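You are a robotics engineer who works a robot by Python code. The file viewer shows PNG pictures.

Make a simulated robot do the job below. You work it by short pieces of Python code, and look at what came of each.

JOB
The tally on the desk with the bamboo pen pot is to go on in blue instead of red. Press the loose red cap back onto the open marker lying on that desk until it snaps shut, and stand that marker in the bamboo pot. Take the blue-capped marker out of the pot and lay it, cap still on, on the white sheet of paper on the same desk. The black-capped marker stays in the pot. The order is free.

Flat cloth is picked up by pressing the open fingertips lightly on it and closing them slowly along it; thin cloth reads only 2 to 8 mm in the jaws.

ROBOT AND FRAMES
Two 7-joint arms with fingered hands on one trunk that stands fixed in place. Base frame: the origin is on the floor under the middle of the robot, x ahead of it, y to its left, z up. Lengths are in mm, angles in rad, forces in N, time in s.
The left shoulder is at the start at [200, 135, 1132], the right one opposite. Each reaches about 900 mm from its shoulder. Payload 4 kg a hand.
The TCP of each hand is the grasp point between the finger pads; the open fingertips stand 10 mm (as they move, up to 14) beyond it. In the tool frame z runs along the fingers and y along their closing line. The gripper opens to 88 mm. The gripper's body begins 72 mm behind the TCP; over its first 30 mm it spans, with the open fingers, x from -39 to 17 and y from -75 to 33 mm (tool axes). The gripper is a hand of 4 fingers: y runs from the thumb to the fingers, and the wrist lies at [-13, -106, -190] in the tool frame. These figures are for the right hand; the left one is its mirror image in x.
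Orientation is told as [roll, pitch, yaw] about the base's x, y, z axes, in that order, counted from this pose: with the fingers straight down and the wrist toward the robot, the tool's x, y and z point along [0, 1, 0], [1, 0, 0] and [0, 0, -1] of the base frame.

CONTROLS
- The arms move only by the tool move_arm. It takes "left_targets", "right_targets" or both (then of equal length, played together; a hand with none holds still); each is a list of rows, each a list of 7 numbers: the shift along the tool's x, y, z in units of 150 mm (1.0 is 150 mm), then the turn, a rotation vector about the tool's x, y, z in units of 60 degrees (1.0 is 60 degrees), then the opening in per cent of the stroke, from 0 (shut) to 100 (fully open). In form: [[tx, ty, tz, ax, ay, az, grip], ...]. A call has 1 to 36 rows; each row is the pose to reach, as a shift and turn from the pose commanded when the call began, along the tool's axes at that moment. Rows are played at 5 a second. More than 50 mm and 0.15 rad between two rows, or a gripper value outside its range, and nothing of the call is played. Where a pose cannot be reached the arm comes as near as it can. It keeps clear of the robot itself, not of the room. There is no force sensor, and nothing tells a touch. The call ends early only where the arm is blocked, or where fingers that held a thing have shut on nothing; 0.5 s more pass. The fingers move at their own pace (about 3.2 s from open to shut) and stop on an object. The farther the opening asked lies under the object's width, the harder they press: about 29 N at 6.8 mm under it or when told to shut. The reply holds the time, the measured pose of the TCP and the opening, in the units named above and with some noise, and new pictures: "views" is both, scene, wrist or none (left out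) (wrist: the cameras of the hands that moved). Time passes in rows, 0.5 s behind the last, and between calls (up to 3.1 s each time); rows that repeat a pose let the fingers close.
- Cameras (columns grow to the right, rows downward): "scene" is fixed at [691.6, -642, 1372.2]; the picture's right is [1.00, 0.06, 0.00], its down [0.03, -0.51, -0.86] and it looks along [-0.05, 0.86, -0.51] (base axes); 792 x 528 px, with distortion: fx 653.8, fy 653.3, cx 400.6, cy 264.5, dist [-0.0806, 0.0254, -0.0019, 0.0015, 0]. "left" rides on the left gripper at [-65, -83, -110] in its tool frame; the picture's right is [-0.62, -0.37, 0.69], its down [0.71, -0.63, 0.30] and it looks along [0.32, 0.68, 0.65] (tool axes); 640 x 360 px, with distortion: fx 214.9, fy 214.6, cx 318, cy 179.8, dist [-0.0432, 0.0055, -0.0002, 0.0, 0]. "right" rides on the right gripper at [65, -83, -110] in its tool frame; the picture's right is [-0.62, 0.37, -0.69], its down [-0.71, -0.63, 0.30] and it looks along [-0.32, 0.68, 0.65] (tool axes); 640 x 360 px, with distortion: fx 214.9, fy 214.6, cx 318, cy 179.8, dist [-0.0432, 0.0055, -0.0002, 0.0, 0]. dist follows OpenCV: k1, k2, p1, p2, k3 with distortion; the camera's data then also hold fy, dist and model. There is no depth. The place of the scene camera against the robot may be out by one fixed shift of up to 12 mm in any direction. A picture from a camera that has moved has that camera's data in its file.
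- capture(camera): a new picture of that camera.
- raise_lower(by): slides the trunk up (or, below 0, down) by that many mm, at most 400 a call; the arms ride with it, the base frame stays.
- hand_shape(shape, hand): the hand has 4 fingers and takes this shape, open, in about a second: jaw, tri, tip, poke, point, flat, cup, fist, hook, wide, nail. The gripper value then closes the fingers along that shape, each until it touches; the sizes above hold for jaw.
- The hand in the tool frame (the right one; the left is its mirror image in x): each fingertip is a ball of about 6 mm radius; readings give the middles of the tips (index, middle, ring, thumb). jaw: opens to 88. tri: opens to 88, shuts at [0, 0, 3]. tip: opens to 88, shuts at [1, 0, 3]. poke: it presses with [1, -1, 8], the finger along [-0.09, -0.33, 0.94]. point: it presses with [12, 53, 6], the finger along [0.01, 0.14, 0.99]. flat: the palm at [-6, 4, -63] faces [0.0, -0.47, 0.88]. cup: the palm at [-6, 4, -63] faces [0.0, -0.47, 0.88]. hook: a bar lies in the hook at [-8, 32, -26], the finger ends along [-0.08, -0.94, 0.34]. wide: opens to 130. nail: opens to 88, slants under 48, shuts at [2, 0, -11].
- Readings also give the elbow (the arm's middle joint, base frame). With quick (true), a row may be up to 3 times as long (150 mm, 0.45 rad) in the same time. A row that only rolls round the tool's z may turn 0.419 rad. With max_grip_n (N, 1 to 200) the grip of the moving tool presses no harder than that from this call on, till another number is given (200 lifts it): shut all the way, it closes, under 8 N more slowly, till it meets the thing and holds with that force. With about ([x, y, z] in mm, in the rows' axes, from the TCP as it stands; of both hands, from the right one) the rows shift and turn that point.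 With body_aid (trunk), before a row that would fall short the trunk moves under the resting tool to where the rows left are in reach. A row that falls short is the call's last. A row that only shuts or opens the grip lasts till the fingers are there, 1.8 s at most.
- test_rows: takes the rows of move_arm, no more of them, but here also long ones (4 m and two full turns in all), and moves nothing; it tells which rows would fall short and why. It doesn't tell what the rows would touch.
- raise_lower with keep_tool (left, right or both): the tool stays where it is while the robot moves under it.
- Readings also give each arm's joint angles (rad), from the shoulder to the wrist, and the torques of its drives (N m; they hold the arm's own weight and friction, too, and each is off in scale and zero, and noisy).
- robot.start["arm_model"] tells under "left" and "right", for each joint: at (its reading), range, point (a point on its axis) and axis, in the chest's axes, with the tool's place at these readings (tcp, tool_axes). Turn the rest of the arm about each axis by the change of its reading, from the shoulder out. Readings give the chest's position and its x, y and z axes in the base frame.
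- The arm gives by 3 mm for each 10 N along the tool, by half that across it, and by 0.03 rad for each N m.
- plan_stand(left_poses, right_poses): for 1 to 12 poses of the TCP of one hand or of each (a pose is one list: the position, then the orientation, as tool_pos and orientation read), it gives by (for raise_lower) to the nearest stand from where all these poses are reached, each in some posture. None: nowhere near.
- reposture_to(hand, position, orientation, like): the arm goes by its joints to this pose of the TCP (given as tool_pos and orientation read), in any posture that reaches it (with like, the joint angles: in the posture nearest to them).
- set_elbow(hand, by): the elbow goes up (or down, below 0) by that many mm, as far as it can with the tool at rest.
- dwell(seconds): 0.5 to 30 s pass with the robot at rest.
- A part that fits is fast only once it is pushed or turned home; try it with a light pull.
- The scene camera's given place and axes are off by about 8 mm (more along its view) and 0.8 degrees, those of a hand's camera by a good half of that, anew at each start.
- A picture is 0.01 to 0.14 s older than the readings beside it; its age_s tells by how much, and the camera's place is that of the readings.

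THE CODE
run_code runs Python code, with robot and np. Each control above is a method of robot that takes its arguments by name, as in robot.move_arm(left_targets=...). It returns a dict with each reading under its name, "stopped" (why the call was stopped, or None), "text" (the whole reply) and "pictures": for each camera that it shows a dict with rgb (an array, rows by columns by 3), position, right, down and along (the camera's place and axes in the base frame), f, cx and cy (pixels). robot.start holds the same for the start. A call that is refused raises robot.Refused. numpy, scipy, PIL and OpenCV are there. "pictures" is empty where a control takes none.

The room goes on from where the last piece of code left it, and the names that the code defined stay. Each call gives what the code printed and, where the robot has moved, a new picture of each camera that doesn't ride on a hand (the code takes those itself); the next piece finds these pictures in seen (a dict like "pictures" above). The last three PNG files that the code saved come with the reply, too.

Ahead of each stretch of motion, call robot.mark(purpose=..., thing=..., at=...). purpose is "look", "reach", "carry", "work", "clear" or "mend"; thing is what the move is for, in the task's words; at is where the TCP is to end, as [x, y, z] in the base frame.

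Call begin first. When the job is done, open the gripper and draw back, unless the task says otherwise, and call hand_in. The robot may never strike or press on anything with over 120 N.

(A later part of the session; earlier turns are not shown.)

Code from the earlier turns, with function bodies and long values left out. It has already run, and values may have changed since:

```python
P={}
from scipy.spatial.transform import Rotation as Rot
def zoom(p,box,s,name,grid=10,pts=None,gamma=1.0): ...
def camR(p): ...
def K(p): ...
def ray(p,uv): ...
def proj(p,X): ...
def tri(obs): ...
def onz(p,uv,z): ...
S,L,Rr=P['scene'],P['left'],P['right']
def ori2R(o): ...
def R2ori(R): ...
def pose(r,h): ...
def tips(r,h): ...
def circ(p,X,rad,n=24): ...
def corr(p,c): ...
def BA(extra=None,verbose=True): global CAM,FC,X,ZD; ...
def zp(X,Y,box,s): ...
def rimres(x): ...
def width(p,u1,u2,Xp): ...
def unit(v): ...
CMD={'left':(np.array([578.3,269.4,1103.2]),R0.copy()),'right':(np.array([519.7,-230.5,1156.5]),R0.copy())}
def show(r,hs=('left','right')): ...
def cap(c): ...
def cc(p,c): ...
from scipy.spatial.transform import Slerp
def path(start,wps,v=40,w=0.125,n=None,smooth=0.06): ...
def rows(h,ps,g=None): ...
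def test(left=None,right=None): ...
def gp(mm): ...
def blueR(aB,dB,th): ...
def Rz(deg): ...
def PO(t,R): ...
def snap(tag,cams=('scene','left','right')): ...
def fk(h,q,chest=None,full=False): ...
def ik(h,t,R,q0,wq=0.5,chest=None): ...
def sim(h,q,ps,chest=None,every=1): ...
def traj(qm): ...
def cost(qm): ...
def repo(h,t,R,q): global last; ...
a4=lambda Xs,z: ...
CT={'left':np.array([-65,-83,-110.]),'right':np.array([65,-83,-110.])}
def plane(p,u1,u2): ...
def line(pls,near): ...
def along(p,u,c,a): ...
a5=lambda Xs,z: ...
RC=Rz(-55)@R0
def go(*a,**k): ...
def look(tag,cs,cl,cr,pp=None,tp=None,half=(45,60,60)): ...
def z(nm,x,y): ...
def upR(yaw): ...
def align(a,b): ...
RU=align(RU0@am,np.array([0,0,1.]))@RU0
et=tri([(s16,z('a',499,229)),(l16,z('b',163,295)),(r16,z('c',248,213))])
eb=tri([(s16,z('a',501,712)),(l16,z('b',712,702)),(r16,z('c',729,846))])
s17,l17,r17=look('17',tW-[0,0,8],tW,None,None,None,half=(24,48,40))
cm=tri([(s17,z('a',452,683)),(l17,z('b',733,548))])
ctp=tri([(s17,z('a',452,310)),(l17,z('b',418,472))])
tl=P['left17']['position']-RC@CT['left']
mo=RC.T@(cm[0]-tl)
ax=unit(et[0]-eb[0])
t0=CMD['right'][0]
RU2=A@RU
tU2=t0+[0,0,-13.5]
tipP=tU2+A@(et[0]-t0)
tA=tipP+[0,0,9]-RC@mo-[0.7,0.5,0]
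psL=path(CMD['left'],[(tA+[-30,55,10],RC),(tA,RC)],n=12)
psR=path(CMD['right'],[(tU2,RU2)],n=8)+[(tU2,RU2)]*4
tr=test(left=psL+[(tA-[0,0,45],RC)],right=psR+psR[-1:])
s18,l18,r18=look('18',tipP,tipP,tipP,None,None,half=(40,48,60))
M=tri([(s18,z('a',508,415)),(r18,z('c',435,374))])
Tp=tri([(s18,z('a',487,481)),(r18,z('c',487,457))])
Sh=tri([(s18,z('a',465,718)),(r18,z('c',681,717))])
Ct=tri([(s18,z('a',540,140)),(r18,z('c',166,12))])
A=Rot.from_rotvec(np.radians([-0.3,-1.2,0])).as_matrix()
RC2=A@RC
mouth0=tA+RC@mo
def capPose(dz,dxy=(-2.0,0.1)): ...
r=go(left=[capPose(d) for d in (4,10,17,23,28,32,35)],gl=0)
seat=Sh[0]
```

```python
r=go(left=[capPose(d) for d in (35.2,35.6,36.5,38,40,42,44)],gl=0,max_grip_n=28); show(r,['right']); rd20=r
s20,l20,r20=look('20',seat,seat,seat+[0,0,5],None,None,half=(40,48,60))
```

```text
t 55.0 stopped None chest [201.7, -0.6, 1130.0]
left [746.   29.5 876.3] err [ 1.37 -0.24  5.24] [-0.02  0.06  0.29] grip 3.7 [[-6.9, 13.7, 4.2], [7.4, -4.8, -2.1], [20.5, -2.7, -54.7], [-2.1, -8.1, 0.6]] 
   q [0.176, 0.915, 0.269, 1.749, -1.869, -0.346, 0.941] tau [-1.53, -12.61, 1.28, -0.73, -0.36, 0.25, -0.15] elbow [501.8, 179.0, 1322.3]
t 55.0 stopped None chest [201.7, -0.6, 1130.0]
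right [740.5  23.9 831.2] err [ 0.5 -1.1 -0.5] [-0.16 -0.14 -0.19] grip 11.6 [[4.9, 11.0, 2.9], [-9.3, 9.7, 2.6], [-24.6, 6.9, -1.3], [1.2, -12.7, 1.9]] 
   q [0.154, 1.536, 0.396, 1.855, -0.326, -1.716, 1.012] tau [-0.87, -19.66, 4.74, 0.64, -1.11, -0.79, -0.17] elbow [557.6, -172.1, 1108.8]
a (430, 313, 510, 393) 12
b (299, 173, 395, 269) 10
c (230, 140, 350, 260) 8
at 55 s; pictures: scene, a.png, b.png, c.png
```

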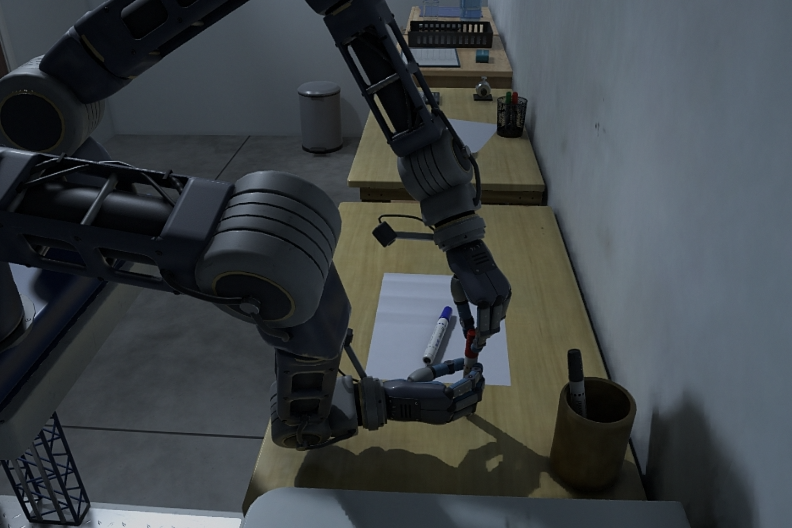

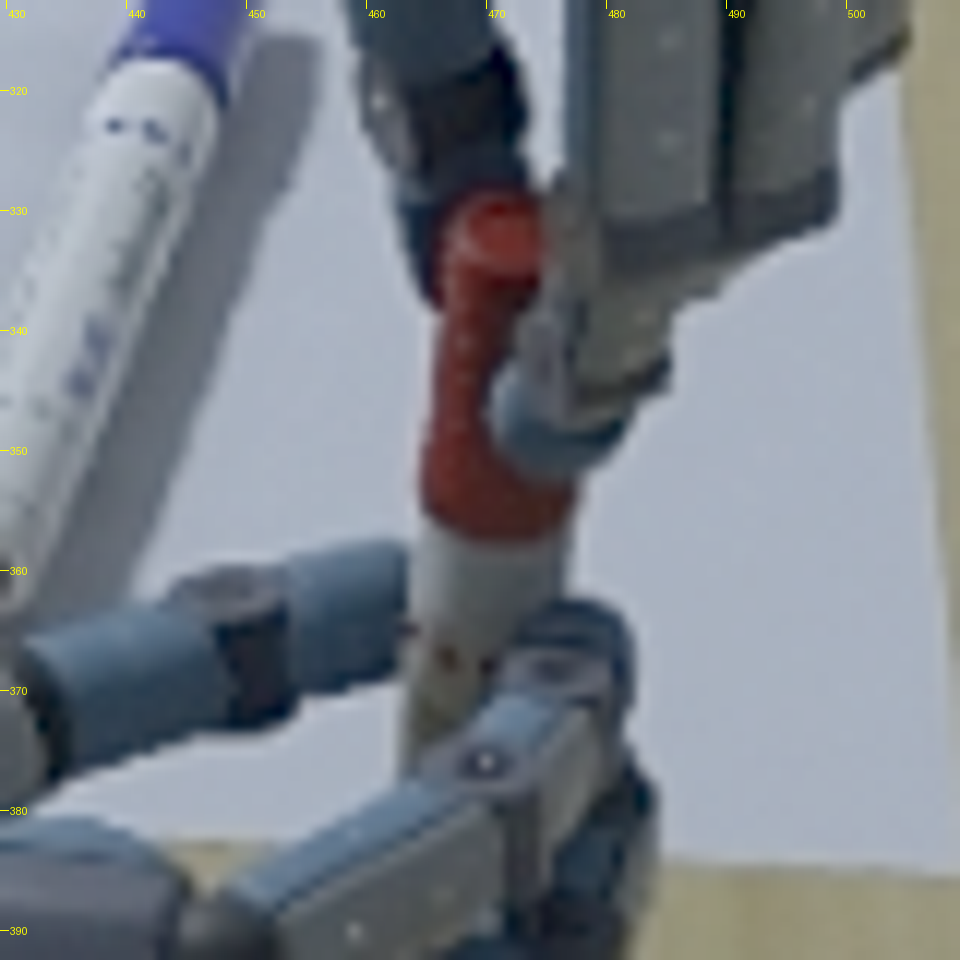

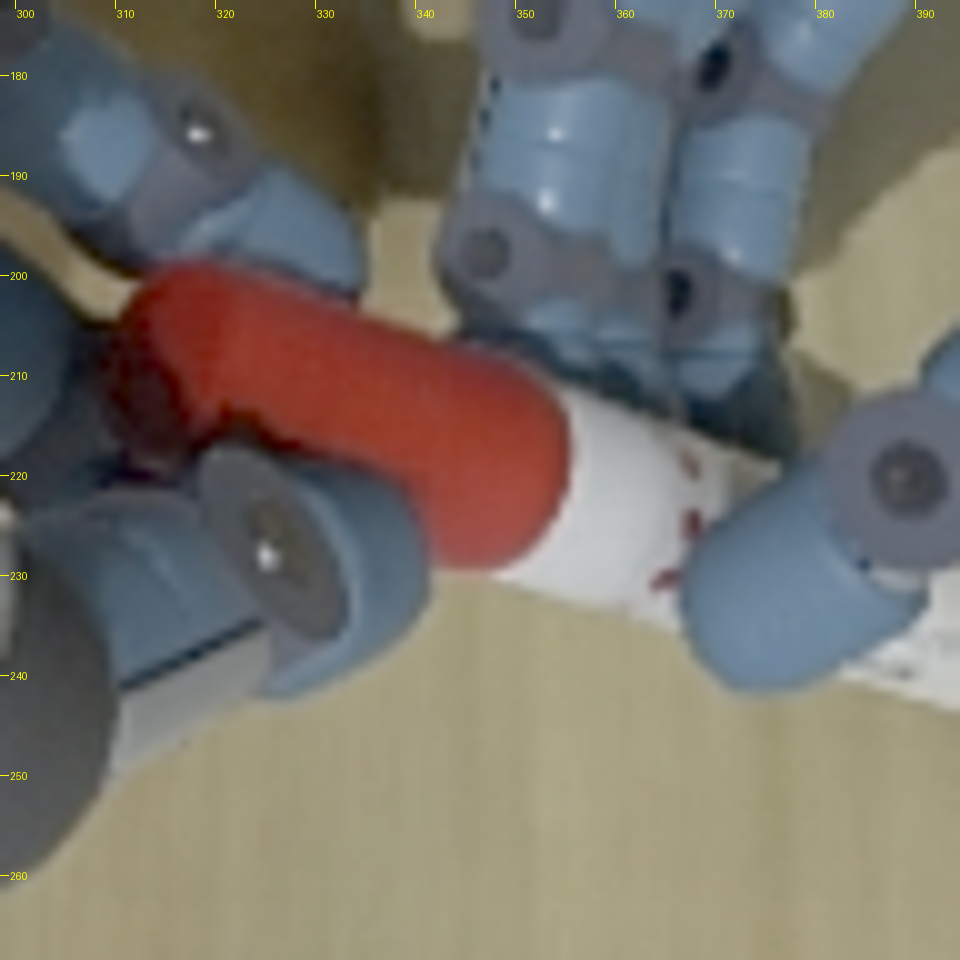

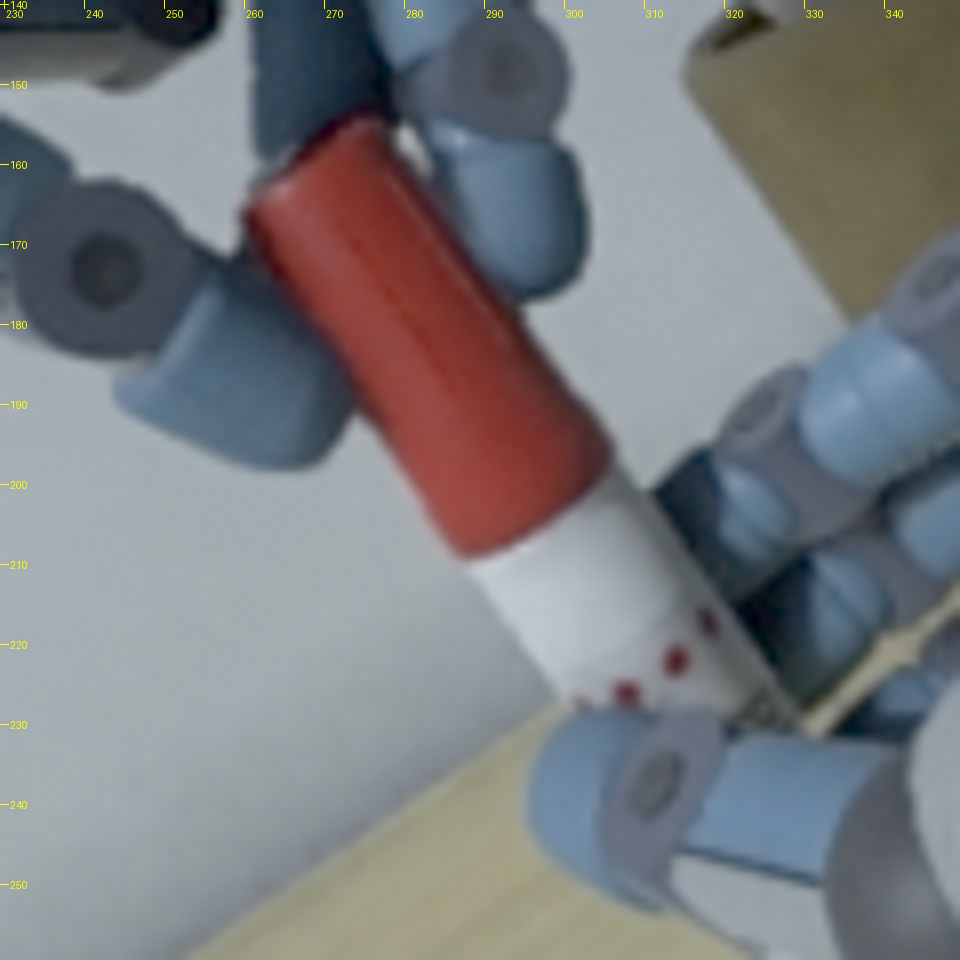

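```python
dx=(-2.6,1.0)
r=go(left=[capPose(d,dx) for d in (46,48)],gl=0); rd21=r
s21,l21,r21=snap('21'); zoom(r21,(230,140,350,260),8,'b.png',gamma=.55)
r=go(left=[capPose(d,dx) for d in (43,39,36.5,34.5)],gl=0); show(r,['right']); rd22=r
s22,l22,r22=look('22',seat,None,seat+[0,0,5],None,None,half=(40,48,60))
```

```text
t 55.9 stopped None chest [201.5, -0.6, 1130.1]
left [746.5  32.  874.1] err [2.47 1.36 7.04] [-0.18  0.09  0.11] grip 4.0 [[-7.6, 12.8, 4.2], [7.4, -4.8, -2.1], [20.5, -2.7, -54.7], [-1.1, -6.2, 0.4]] 
   q [0.182, 0.918, 0.272, 1.751, -1.862, -0.344, 0.929] tau [-1.6, -9.2, 1.51, 0.11, -0.33, 0.48, -0.22] elbow [505.2, 182.2, 1322.6]
t 57.1 stopped None chest [202.0, -0.6, 1129.8]
left [744.   31.  880.6] err [-0.03  0.36  0.04] [0.24 0.18 0.12] grip 3.9 [[-9.7, 13.7, 4.5], [7.4, -4.8, -2.1], [20.5, -2.7, -54.7], [-1.1, -6.2, 0.4]] 
   q [0.166, 0.901, 0.255, 1.756, -1.878, -0.354, 0.956] tau [-0.83, -19.41, 3.71, -4.24, 0.26, -0.72, -0.07] elbow [502.7, 176.5, 1326.1]
t 57.1 stopped None chest [202.0, -0.6, 1129.8]
right [739.6  24.8 833.2] err [-0.4 -0.2  1.5] [-0.05 -0.09 -0.07] grip 11.5 [[4.9, 11.0, 2.9], [-9.3, 9.7, 2.6], [-22.8, 6.1, -0.7], [1.0, -13.2, 1.9]] 
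   q [0.154, 1.532, 0.398, 1.861, -0.326, -1.717, 1.011] tau [0.12, -16.6, 2.98, 0.74, -0.27, -0.12, -0.31] elbow [558.8, -173.8, 1109.6]
a (430, 313, 510, 393) 12
c (234, 140, 354, 260) 8
at 57 s; pictures: scene, b.png, a.png, c.png
```

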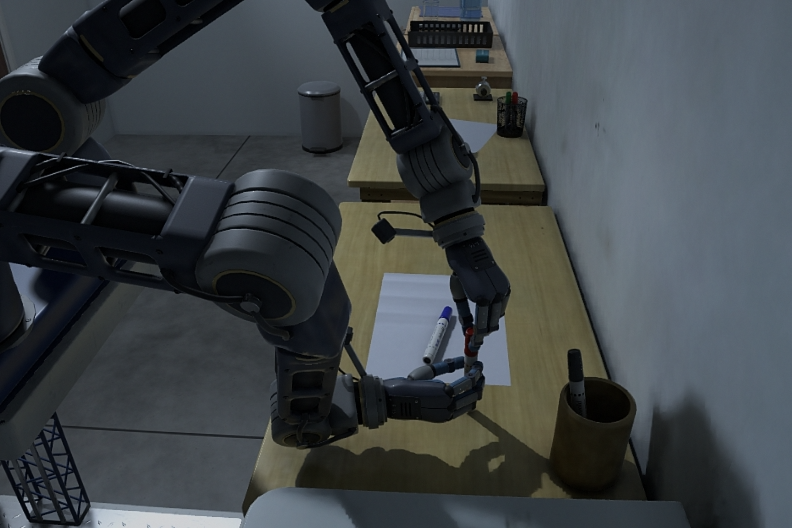

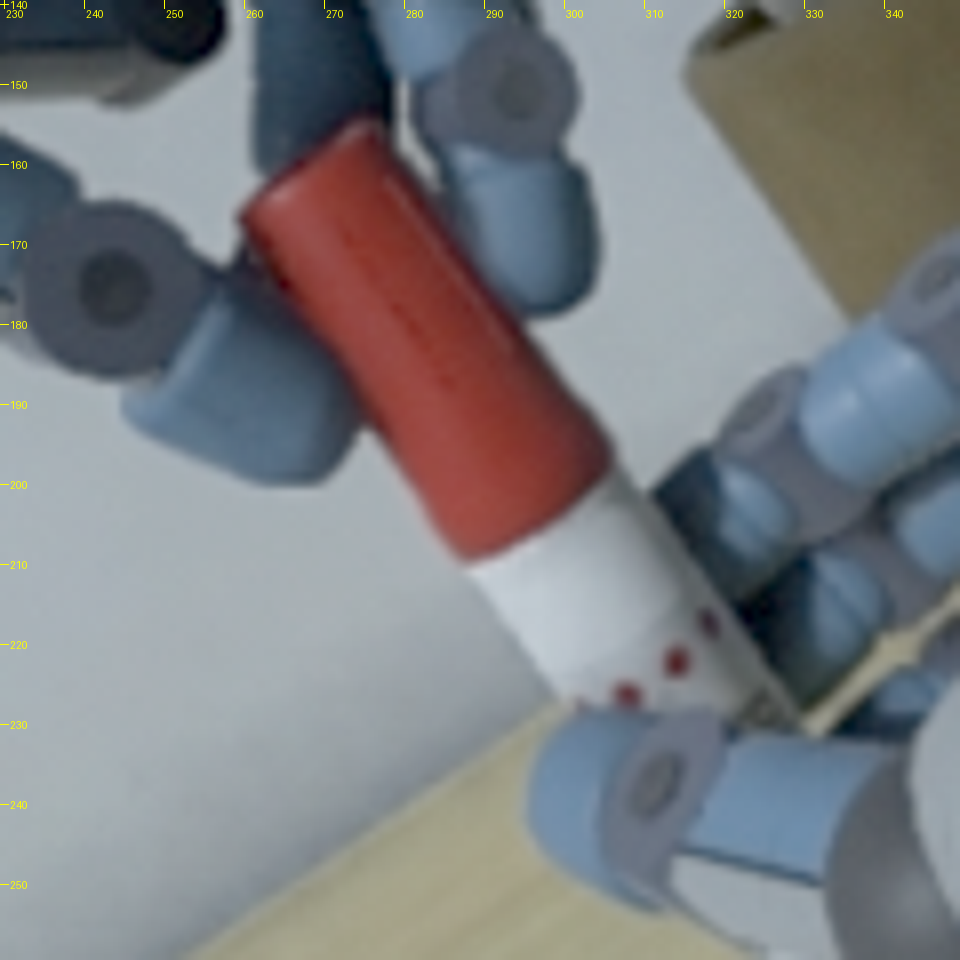

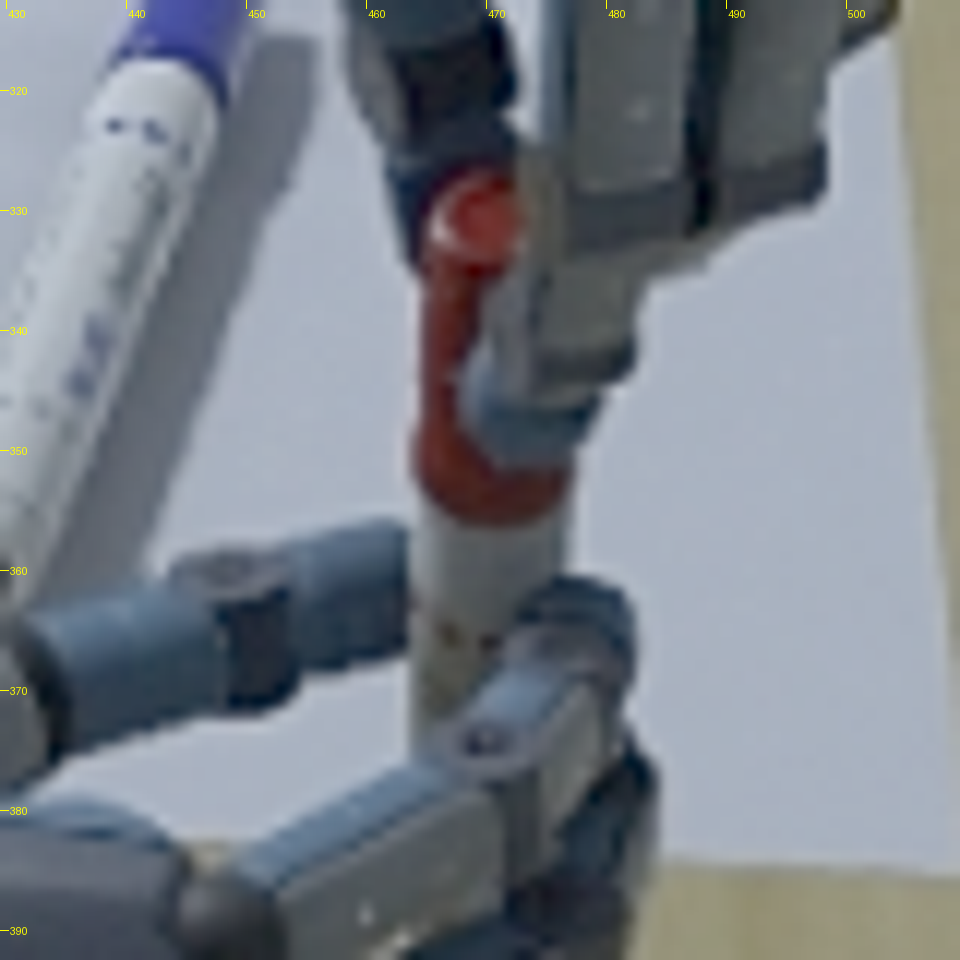

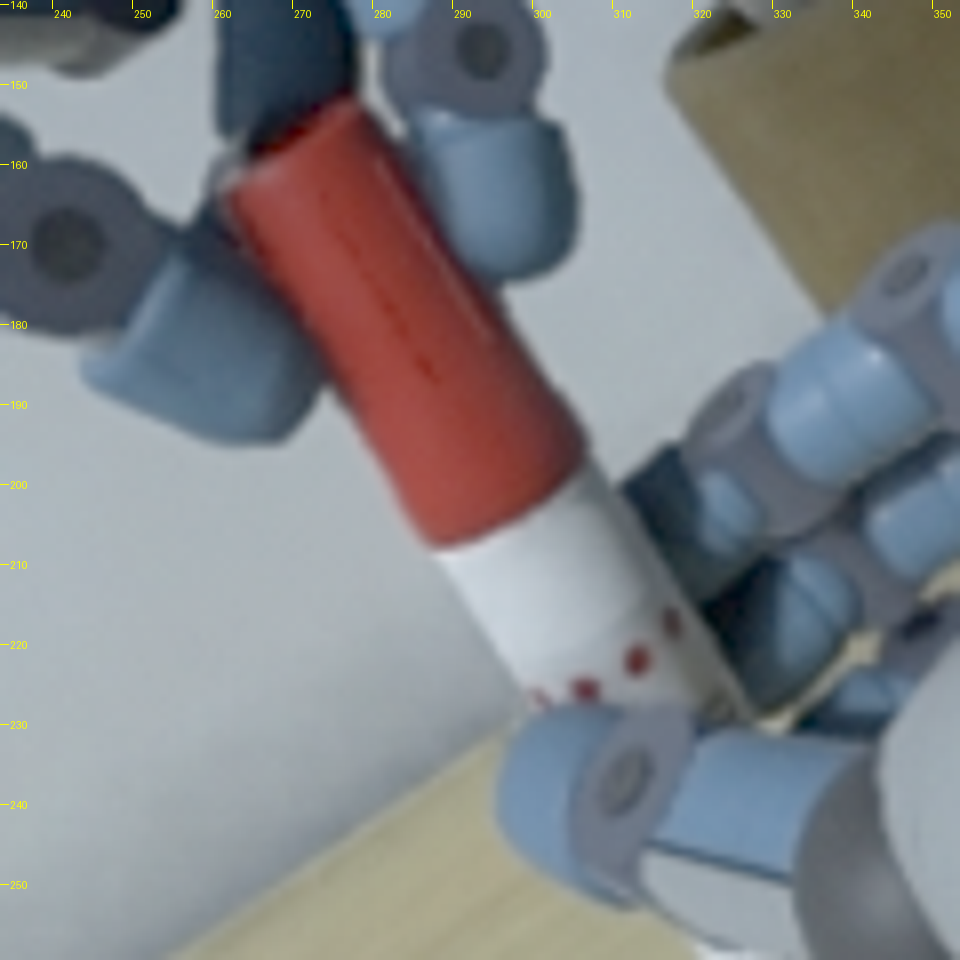

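```python
robot.mark(purpose='mend',thing='red cap',at=[*map(float,capPose(34.5)[0])])
t0=CMD['left'][0]
tG=np.r_[seat[:2]+[0.3,0],t0[2]-1.5]-RC2@[0.8,0.3,0]
print(t0,tG)
r=go(left=[(t0+[0,0,-1.5],RC2),(t0+[0,0,-1.5],RC2),((t0+tG)/2,RC2),(tG,RC2)],gl=[gp(14),gp(24),gp(24),gp(24)]); show(r,['right'])
s23,l23,r23=look('23',seat,seat+[0,0,15],seat+[0,0,5],None,tips(r,'left'),half=(40,48,60))
```

```text
[744.03  30.64 880.56] [742.2   27.18 879.04]
t 58.8 stopped None chest [201.9, -0.6, 1129.9]
left [742.6  27.4 880. ] err [0.4  0.22 0.96] [0.05 0.26 0.06] grip 22.8 [[-8.4, 17.7, 3.8], [6.8, 18.6, 3.0], [20.8, -5.8, -46.8], [-0.2, -19.2, 2.6]] 
   q [0.164, 0.899, 0.262, 1.761, -1.868, -0.347, 0.949] tau [-0.65, -18.92, 2.6, -3.7, 0.13, -0.19, -0.03] elbow [503.0, 173.9, 1328.4]
t 58.8 stopped None chest [201.9, -0.6, 1129.9]
right [739.7  25.2 832.3] err [-0.3  0.2  0.6] [-0.21 -0.1   0.09] grip 11.5 [[6.1, 11.2, 2.7], [-9.3, 9.7, 2.6], [-22.6, 7.2, 0.5], [0.7, -12.1, 1.5]] 
   q [0.152, 1.534, 0.396, 1.859, -0.326, -1.716, 1.011] tau [0.4, -18.46, 3.41, 0.03, -0.39, -0.72, -0.11] elbow [559.3, -176.3, 1109.0]
a (430, 313, 510, 393) 12
b (288, 174, 384, 270) 10
c (234, 138, 354, 258) 8
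at 59 s; pictures: scene, a.png, b.png, c.png
```

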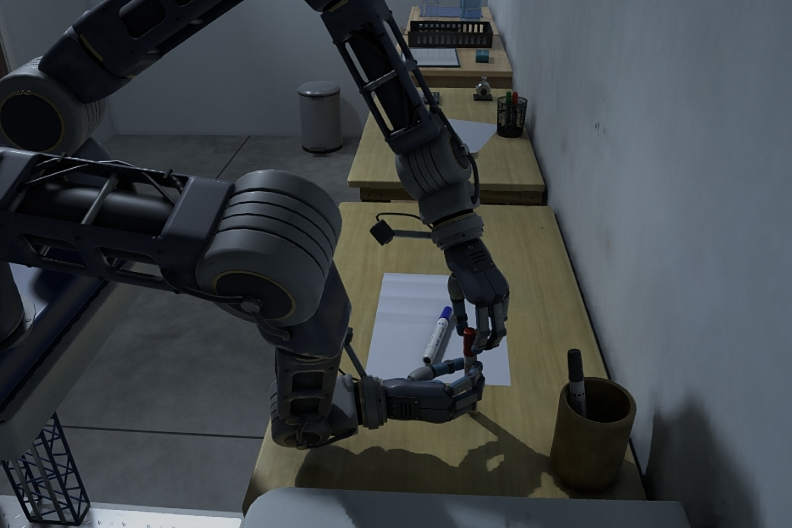

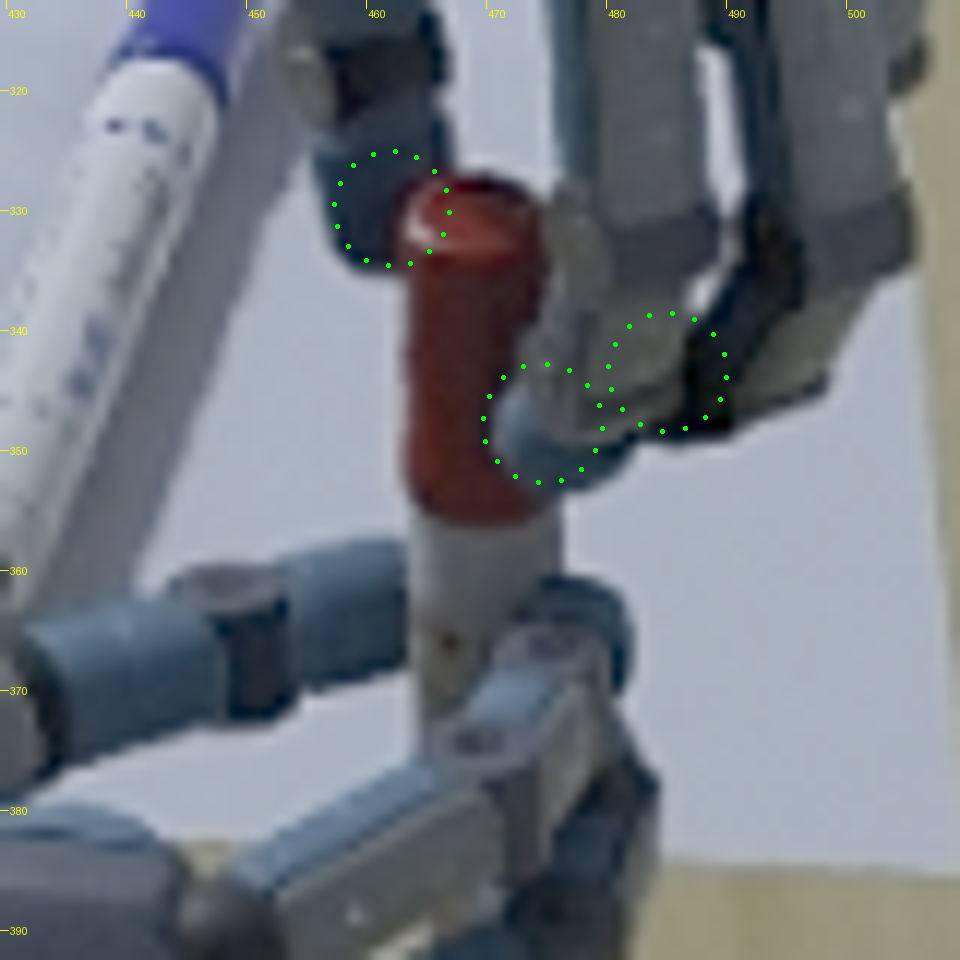

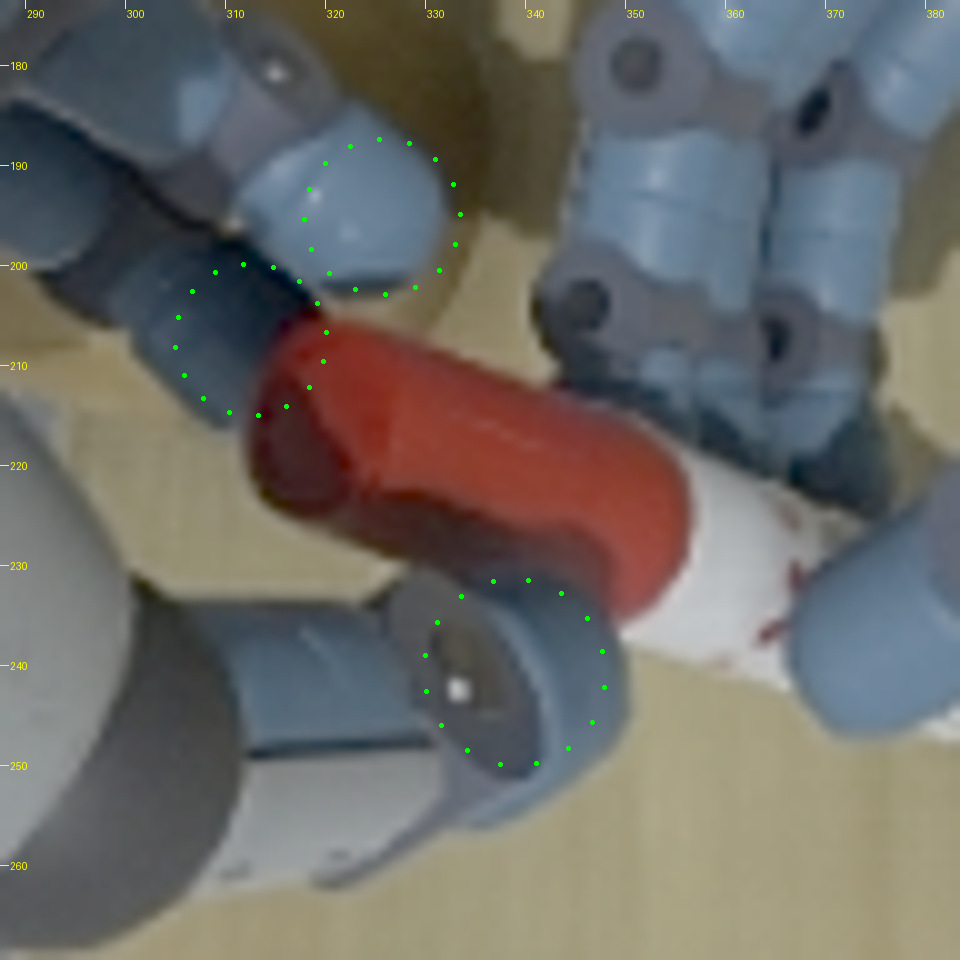

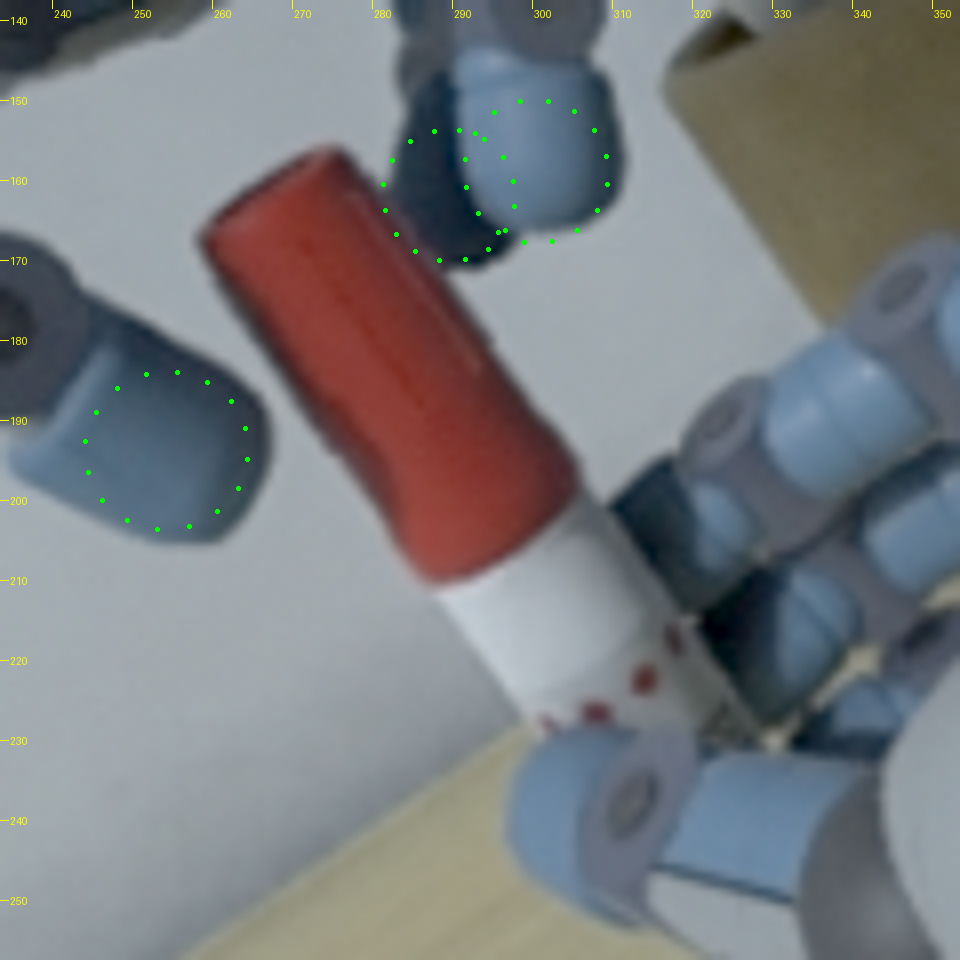

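```python
Ct=tri([(s23,z('a',472,215)),(l23,z('b',325,420)),(r23,z('c',268,197))]);M=tri([(s23,z('a',487,478)),(r23,z('c',505,526))])
print(Ct,M,unit(Ct[0]-M[0]))
cg=M[0]+(Ct[0]-M[0])*0.66
tG2=np.r_[cg[:2],tG[2]-1]-RC2@[0.8,0.3,0]-[0.4,0.2,0];print(tG2-tG)
robot.mark(purpose='reach',thing='capped red marker',at=[*map(float,tG2)])
r=go(left=[(tG2,RC2)]*2,gl=[gp(21),0],max_grip_n=10)
assert 4<r['left_grip_width']<16
robot.mark(purpose='clear',thing='capped red marker',at=[*map(float,tU2)])
r=go(right=[CMD['right']]*3,gr=[gp(15),gp(22),gp(36)]); show(r,['left'])
s24,l24,r24=look('24',None,None,seat+[0,0,-25],None,None,half=(40,48,96))
zoom(S,(570,100,630,160),10,'a.png',gamma=.8);zoom(L,(210,110,270,170),10,'b.png',gamma=.8)
```

```text
(array([739.03,  26.81, 888.15]), [0.4, 0.4, 0.6]) (array([742.24,  27.79, 853.67]), [0.1, 0.1]) [-0.09 -0.03  1.  ]
[-3.3  -0.45 -1.02]
t 60.3 stopped None chest [201.9, -0.6, 1129.9]
left [739.1  27.8 879. ] err [0.2  1.07 0.98] [0.05 0.26 0.06] grip 8.6 [[-7.8, 9.7, 4.3], [6.7, 11.1, 2.3], [21.2, -6.2, -50.1], [-0.1, -10.5, 1.7]] 
   q [0.175, 0.899, 0.272, 1.773, -1.855, -0.339, 0.927] tau [-0.13, -18.65, 2.46, -3.8, 0.18, -0.25, -0.04] elbow [499.8, 177.6, 1329.2]
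t 61.8 stopped None chest [201.9, -0.6, 1129.9]
right [739.7  25.1 832.3] err [-0.3  0.1  0.6] [-0.21 -0.1   0.09] grip 34.6 [[4.7, 24.3, 3.1], [-10.4, 23.5, 3.1], [-22.8, 24.3, 1.2], [0.1, -24.8, 3.3]] 
   q [0.152, 1.534, 0.396, 1.859, -0.326, -1.716, 1.011] tau [0.37, -18.51, 3.22, 0.03, -0.37, -0.67, -0.13] elbow [559.3, -176.3, 1109.0]
t 61.8 stopped None chest [201.9, -0.6, 1129.9]
left [739.   27.8 878.9] err [0.1  1.07 0.88] [0.08 0.21 0.06] grip 8.6 [[-7.8, 9.7, 4.3], [8.1, 9.6, 3.1], [21.1, -4.2, -55.7], [-0.1, -10.5, 1.7]] 
   q [0.175, 0.899, 0.272, 1.773, -1.855, -0.339, 0.929] tau [-0.35, -18.46, 2.27, -4.07, 0.09, -0.25, -0.02] elbow [499.8, 177.6, 1329.2]
c (222, 134, 414, 326) 5
at 62 s; pictures: scene, c.png, a.png, b.png
```

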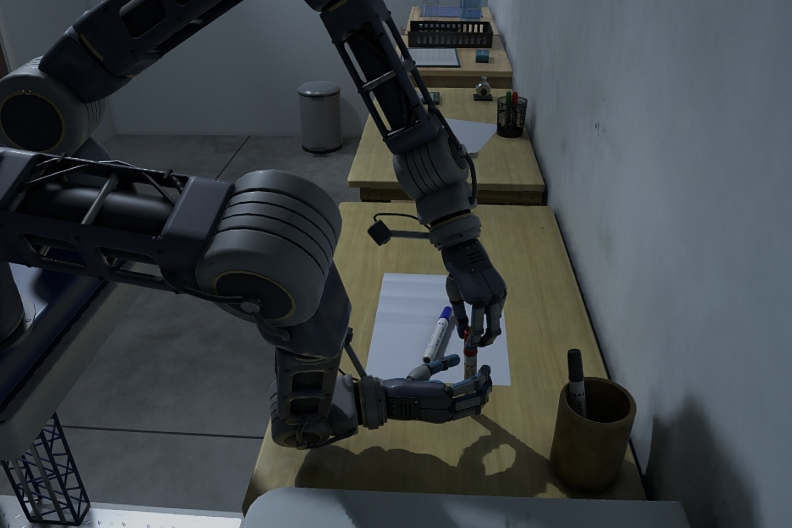

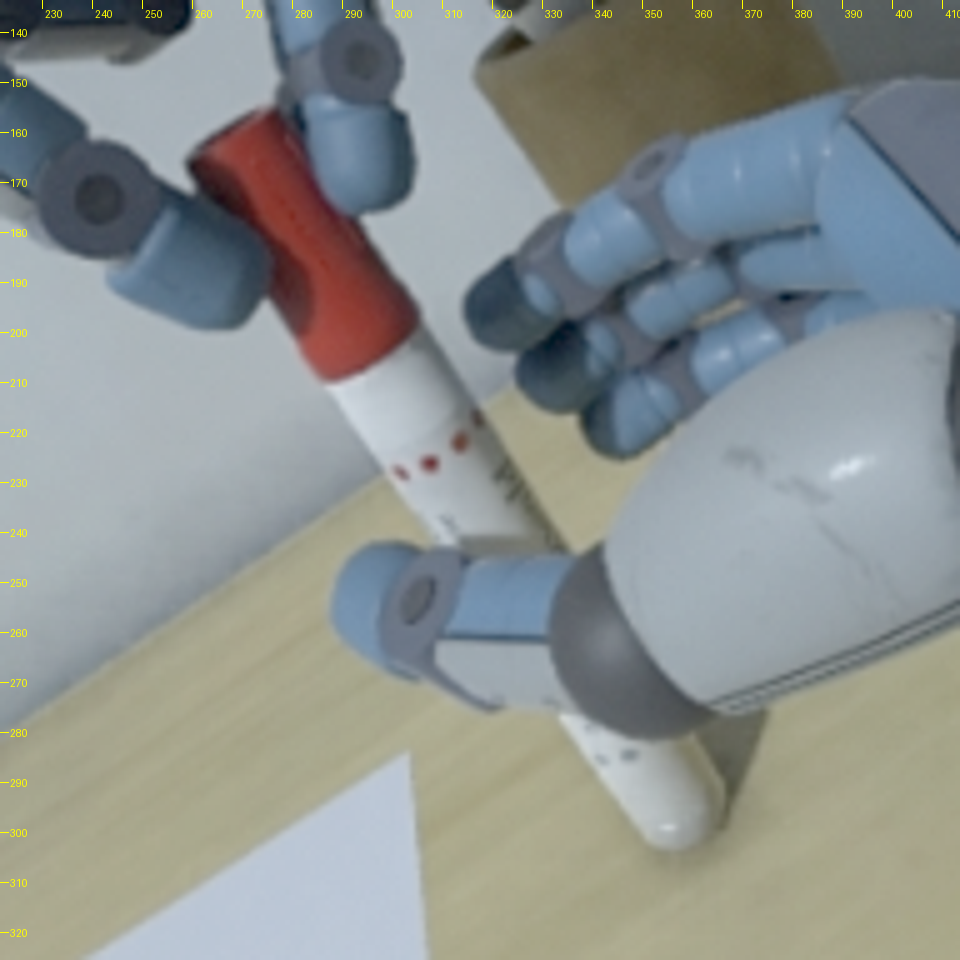

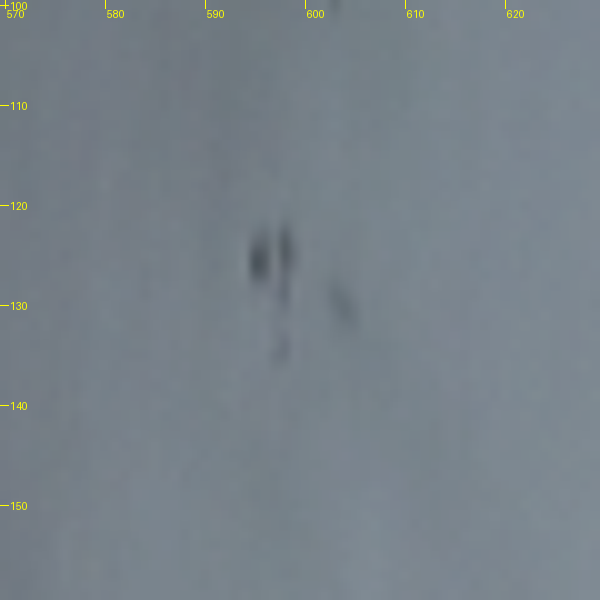

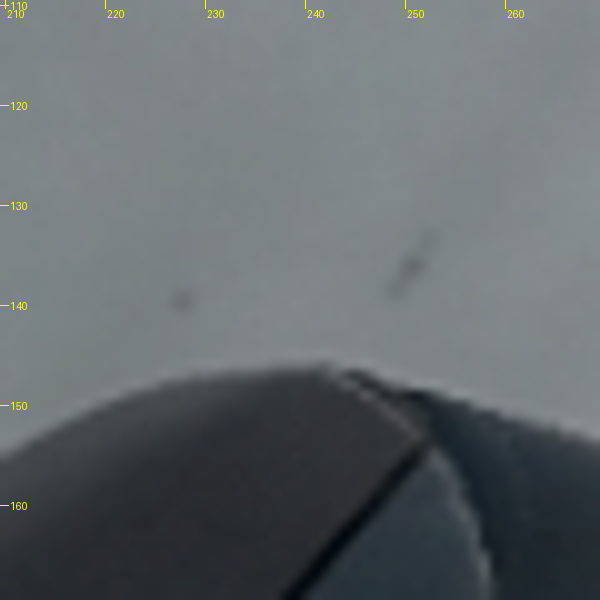

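```python
print('wall',tri([(FC['S0'],(595.4,125.5)),(FC['L0'],(250.8,136))]))
s25,l25,r25=look('25',seat-[0,0,30],seat-[0,0,30],seat+[0,0,-25],None,None,half=(60,60,96))
```

```text
wall (array([ 940.45,  379.35, 1035.2 ]), [1.7, 1.7])
a (409, 312, 529, 432) 8
b (305, 170, 425, 290) 8
c (222, 134, 414, 326) 5
at 62 s; pictures: a.png, b.png, c.png
```

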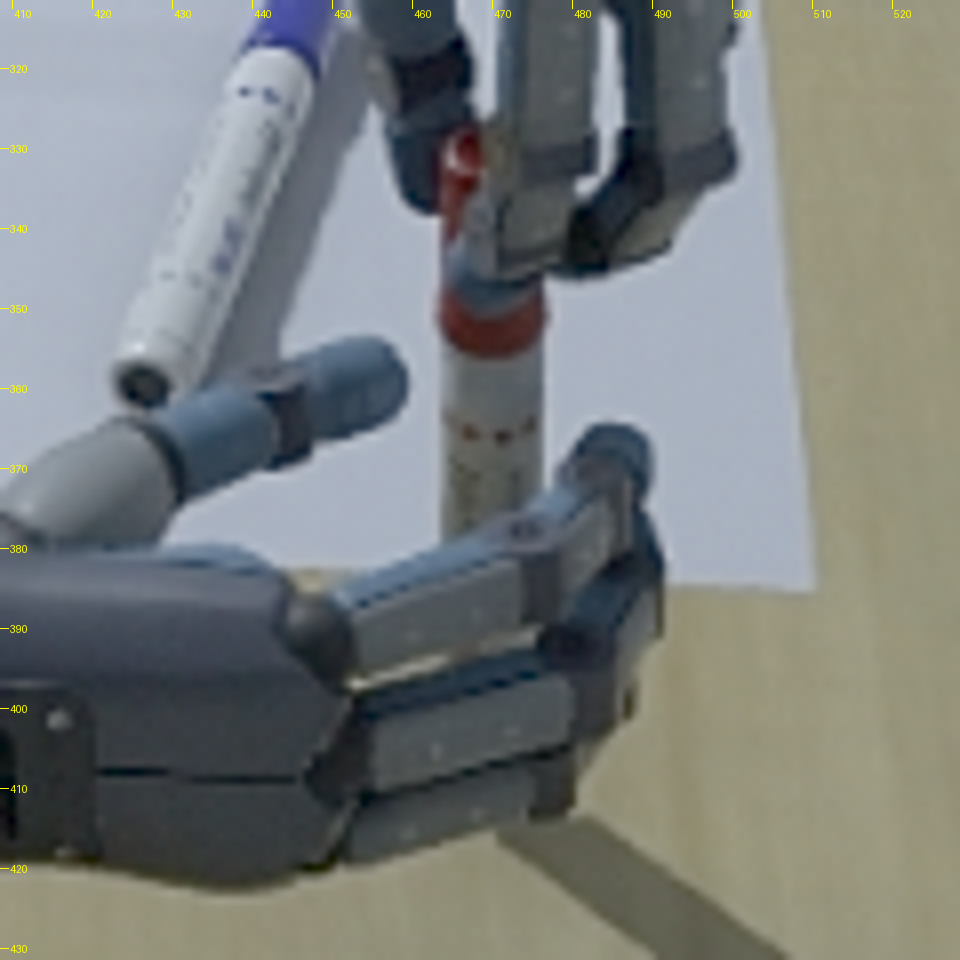

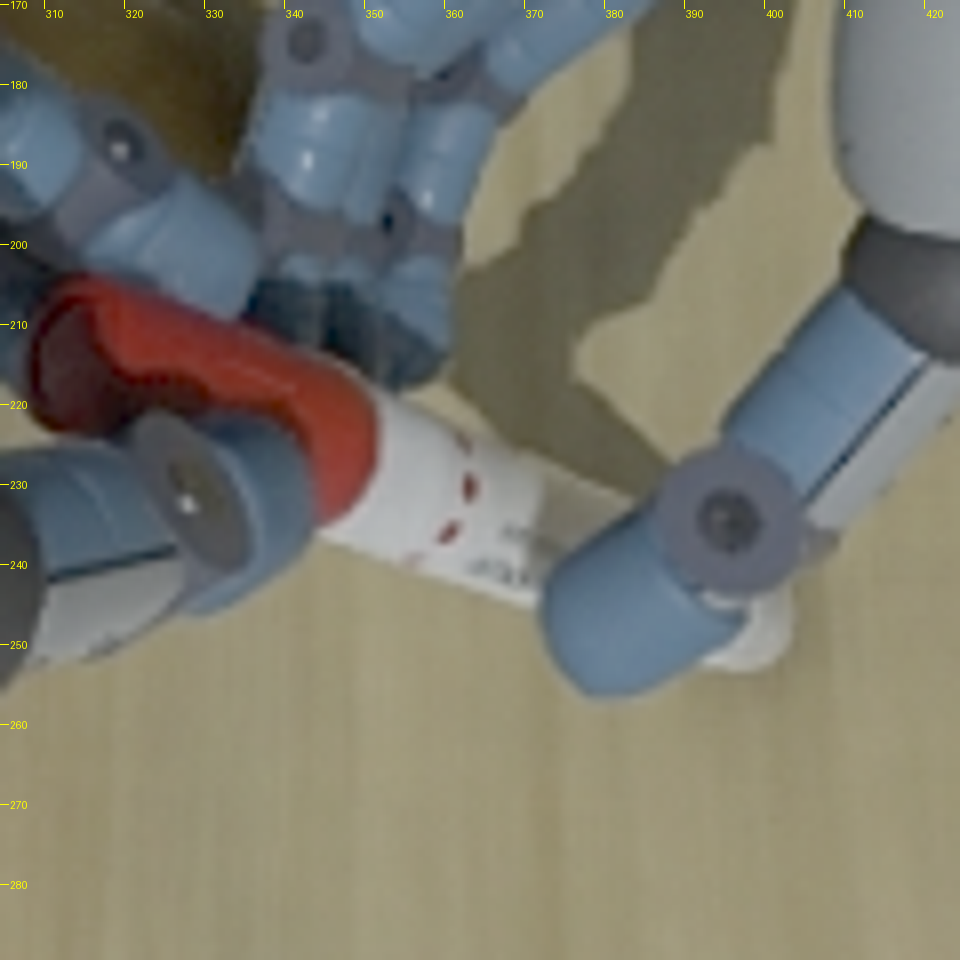

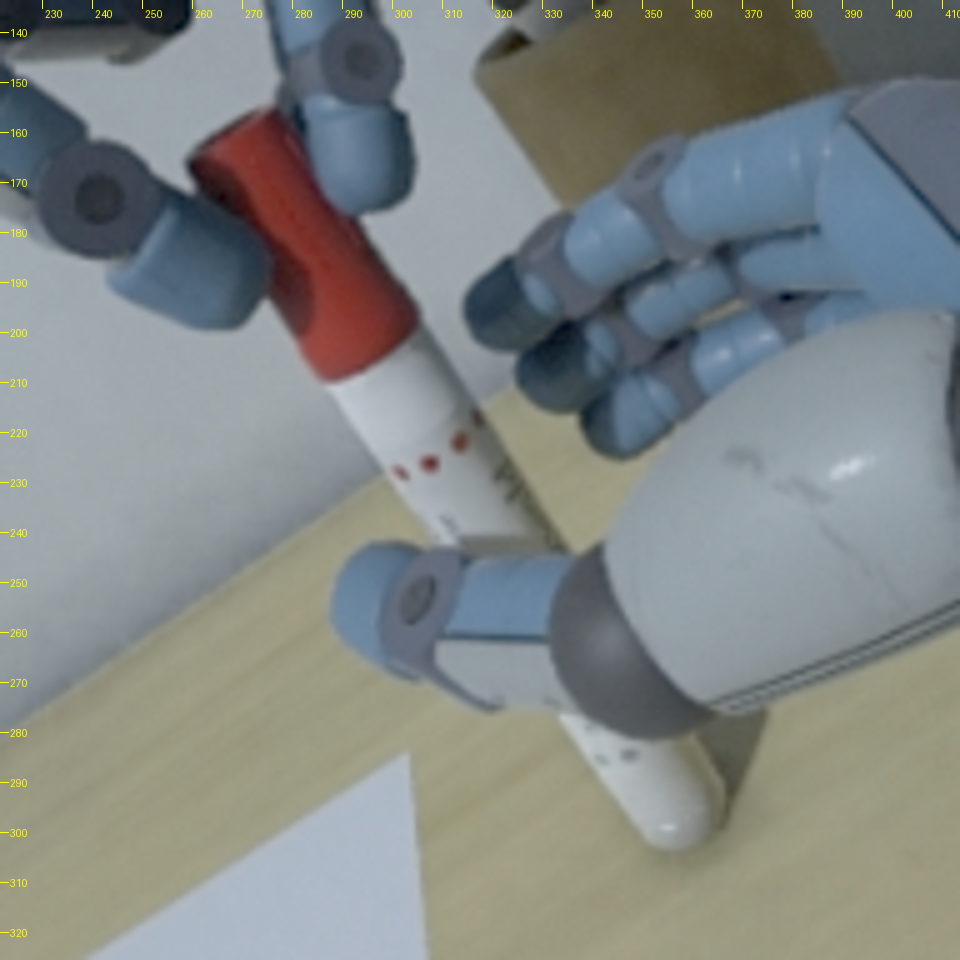

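```python
print('wall',tri([(FC['S0'],(595.4,125.5)),(FC['L0'],(227.7,139.6))]),tri([(FC['S0'],(598,125)),(FC['L0'],(250.8,136))]))
Ct=tri([(l25,z('b',85,355)),(r25,z('c',234,138))]);Bt=tri([(l25,z('b',745,620)),(r25,z('c',680,815))])
c_,a_=line([plane(s25,z('a',493,320),z('a',493,520)),plane(l25,z('b',85,355),z('b',745,620)),plane(r25,z('c',234,138),z('c',680,815))],Ct[0])
print(Ct,Bt,c_,a_)
t0,Ra=CMD['left']; bt=Ra.T@(c_-136.5*a_-t0)
Bfin=np.array([901,-57,771.5]); aP=unit([-12,-17,85]); RP=align(a_,aP)@Ra
tE=np.array([891,-68,874])-RP@bt; tF=Bfin-RP@bt; print(tE,tF,R2ori(RP))
sl=Slerp([0,1],Rot.from_matrix([Ra,RP]))
n=16
psL=path(CMD['left'],[(t0+[3,0,70],Ra),(np.array([805,-55,876])-sl(.7).as_matrix()@bt,sl(.7).as_matrix()),(tE,RP)],n=n)
zb=unit(RU2[:,2]*[1,1,0]); tClr=np.array([655,-45,880.])
psR=path(CMD['right'],[(tU2-45*zb+[0,0,5],RU2),(tClr,RU2)],n=9); psR+=psR[-1:]*(n-9)
for (t,R),(t2,_) in zip(psL,psR): print(t+R@bt,t2)
tr=test(left=psL+path((tE,RP),[(tF,RP)],n=8),right=psR+psR[-1:]*8); assert 'every row' in tr['text']
robot.mark(purpose='carry',thing='capped red marker',at=[*map(float,tF)])
r=go(left=psL,right=psR,gl=0,gr=list(np.linspace(45,100,n)))
s26,l26,r26=look('26',[885,-68,900],[885,-60,870],[885,-68,900],[tE+RP@bt],None,half=(96,60,70))
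```

```text
wall (array([ 951.18,  411.64, 1047.9 ]), [20.7, 20.7]) (array([ 944.61,  381.1 , 1034.57]), [2.7, 2.7])
(array([740.04,  25.77, 887.6 ]), [0.5, 0.5]) (array([744.73,  35.63, 756.56]), [0.4, 0.4]) [740.46  25.66 887.61] [-0.06 -0.07  1.  ]
[871.5  -92.27 997.11] [881.5  -81.27 894.61] [ 0.15  0.04 -0.96]
[748.36  35.56 757.95] [735.39  19.87 832.46]
[748.9   35.55 770.57] [725.5    8.86 834.11]
[749.77  35.44 789.17] [714.76  -2.89 836.17]
[751.47  33.88 808.29] [703.78 -12.43 841.72]
[756.    27.08 823.37] [692.56 -20.02 850.38]
[763.69  14.4  833.96] [681.34 -27.48 859.23]
[772.47  -0.31 843.04] [670.11 -34.95 868.09]
[781.35 -15.23 851.99] [659.77 -41.82 876.24]
[790.31 -30.09 860.92] [655. -45. 880.]
[800.26 -43.95 869.07] [655. -45. 880.]
[814.13 -53.85 874.05] [655. -45. 880.]
[832.76 -58.95 875.16] [655. -45. 880.]
[853.16 -62.27 874.85] [655. -45. 880.]
[872.05 -65.13 874.42] [655. -45. 880.]
[884.74 -67.05 874.14] [655. -45. 880.]
[891. -68. 874.] [655. -45. 880.]
every row is in reach
left fingertips at the last pose, as now bent (base frame): [[881.0, -94.0, 889.0], [894.0, -85.0, 892.0], [891.0, -73.0, 952.0], [875.0, -72.0, 893.0]]
right fingertips at the last pose, as now bent (base frame): [[675.0, -58.0, 887.0], [675.0, -60.0, 873.0], [675.0, -62.0, 860.0], [638.0, -26.0, 877.0]]
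t 66.0 stopped None chest [202.0, -0.9, 1130.1]
left [871.5 -92.9 996.3] err [-0.   -0.63 -0.81] [-0.27  0.14 -0.18] grip 7.5 [[-8.0, 8.7, 3.4], [8.1, 9.6, 3.1], [21.1, -4.2, -55.7], [1.5, -11.0, 3.3]] 
   q [-0.377, 0.983, -0.255, 1.073, -2.32, -0.667, 1.871] tau [-0.17, -22.05, -0.72, -5.87, 0.24, 0.29, -0.05] elbow [502.6, 25.0, 1300.1]
right [654.5 -45.1 880.7] err [-0.5 -0.1  0.7] [-0.21 -0.1   0.09] grip 83.1 [[5.3, 50.0, 2.1], [-8.7, 49.7, 3.2], [-23.2, 49.6, 0.8], [0.6, -50.6, 0.8]] 
   q [0.374, 1.454, 0.354, 2.236, -0.541, -1.904, 0.888] tau [0.16, -16.06, 2.98, 2.04, -0.37, -0.69, -0.18] elbow [540.2, -255.7, 1137.5]
a (510, 281, 702, 473) 5
b (345, 197, 465, 317) 8
c (234, 82, 374, 222) 7
at 66 s; pictures: scene, a.png, b.png, c.png
```

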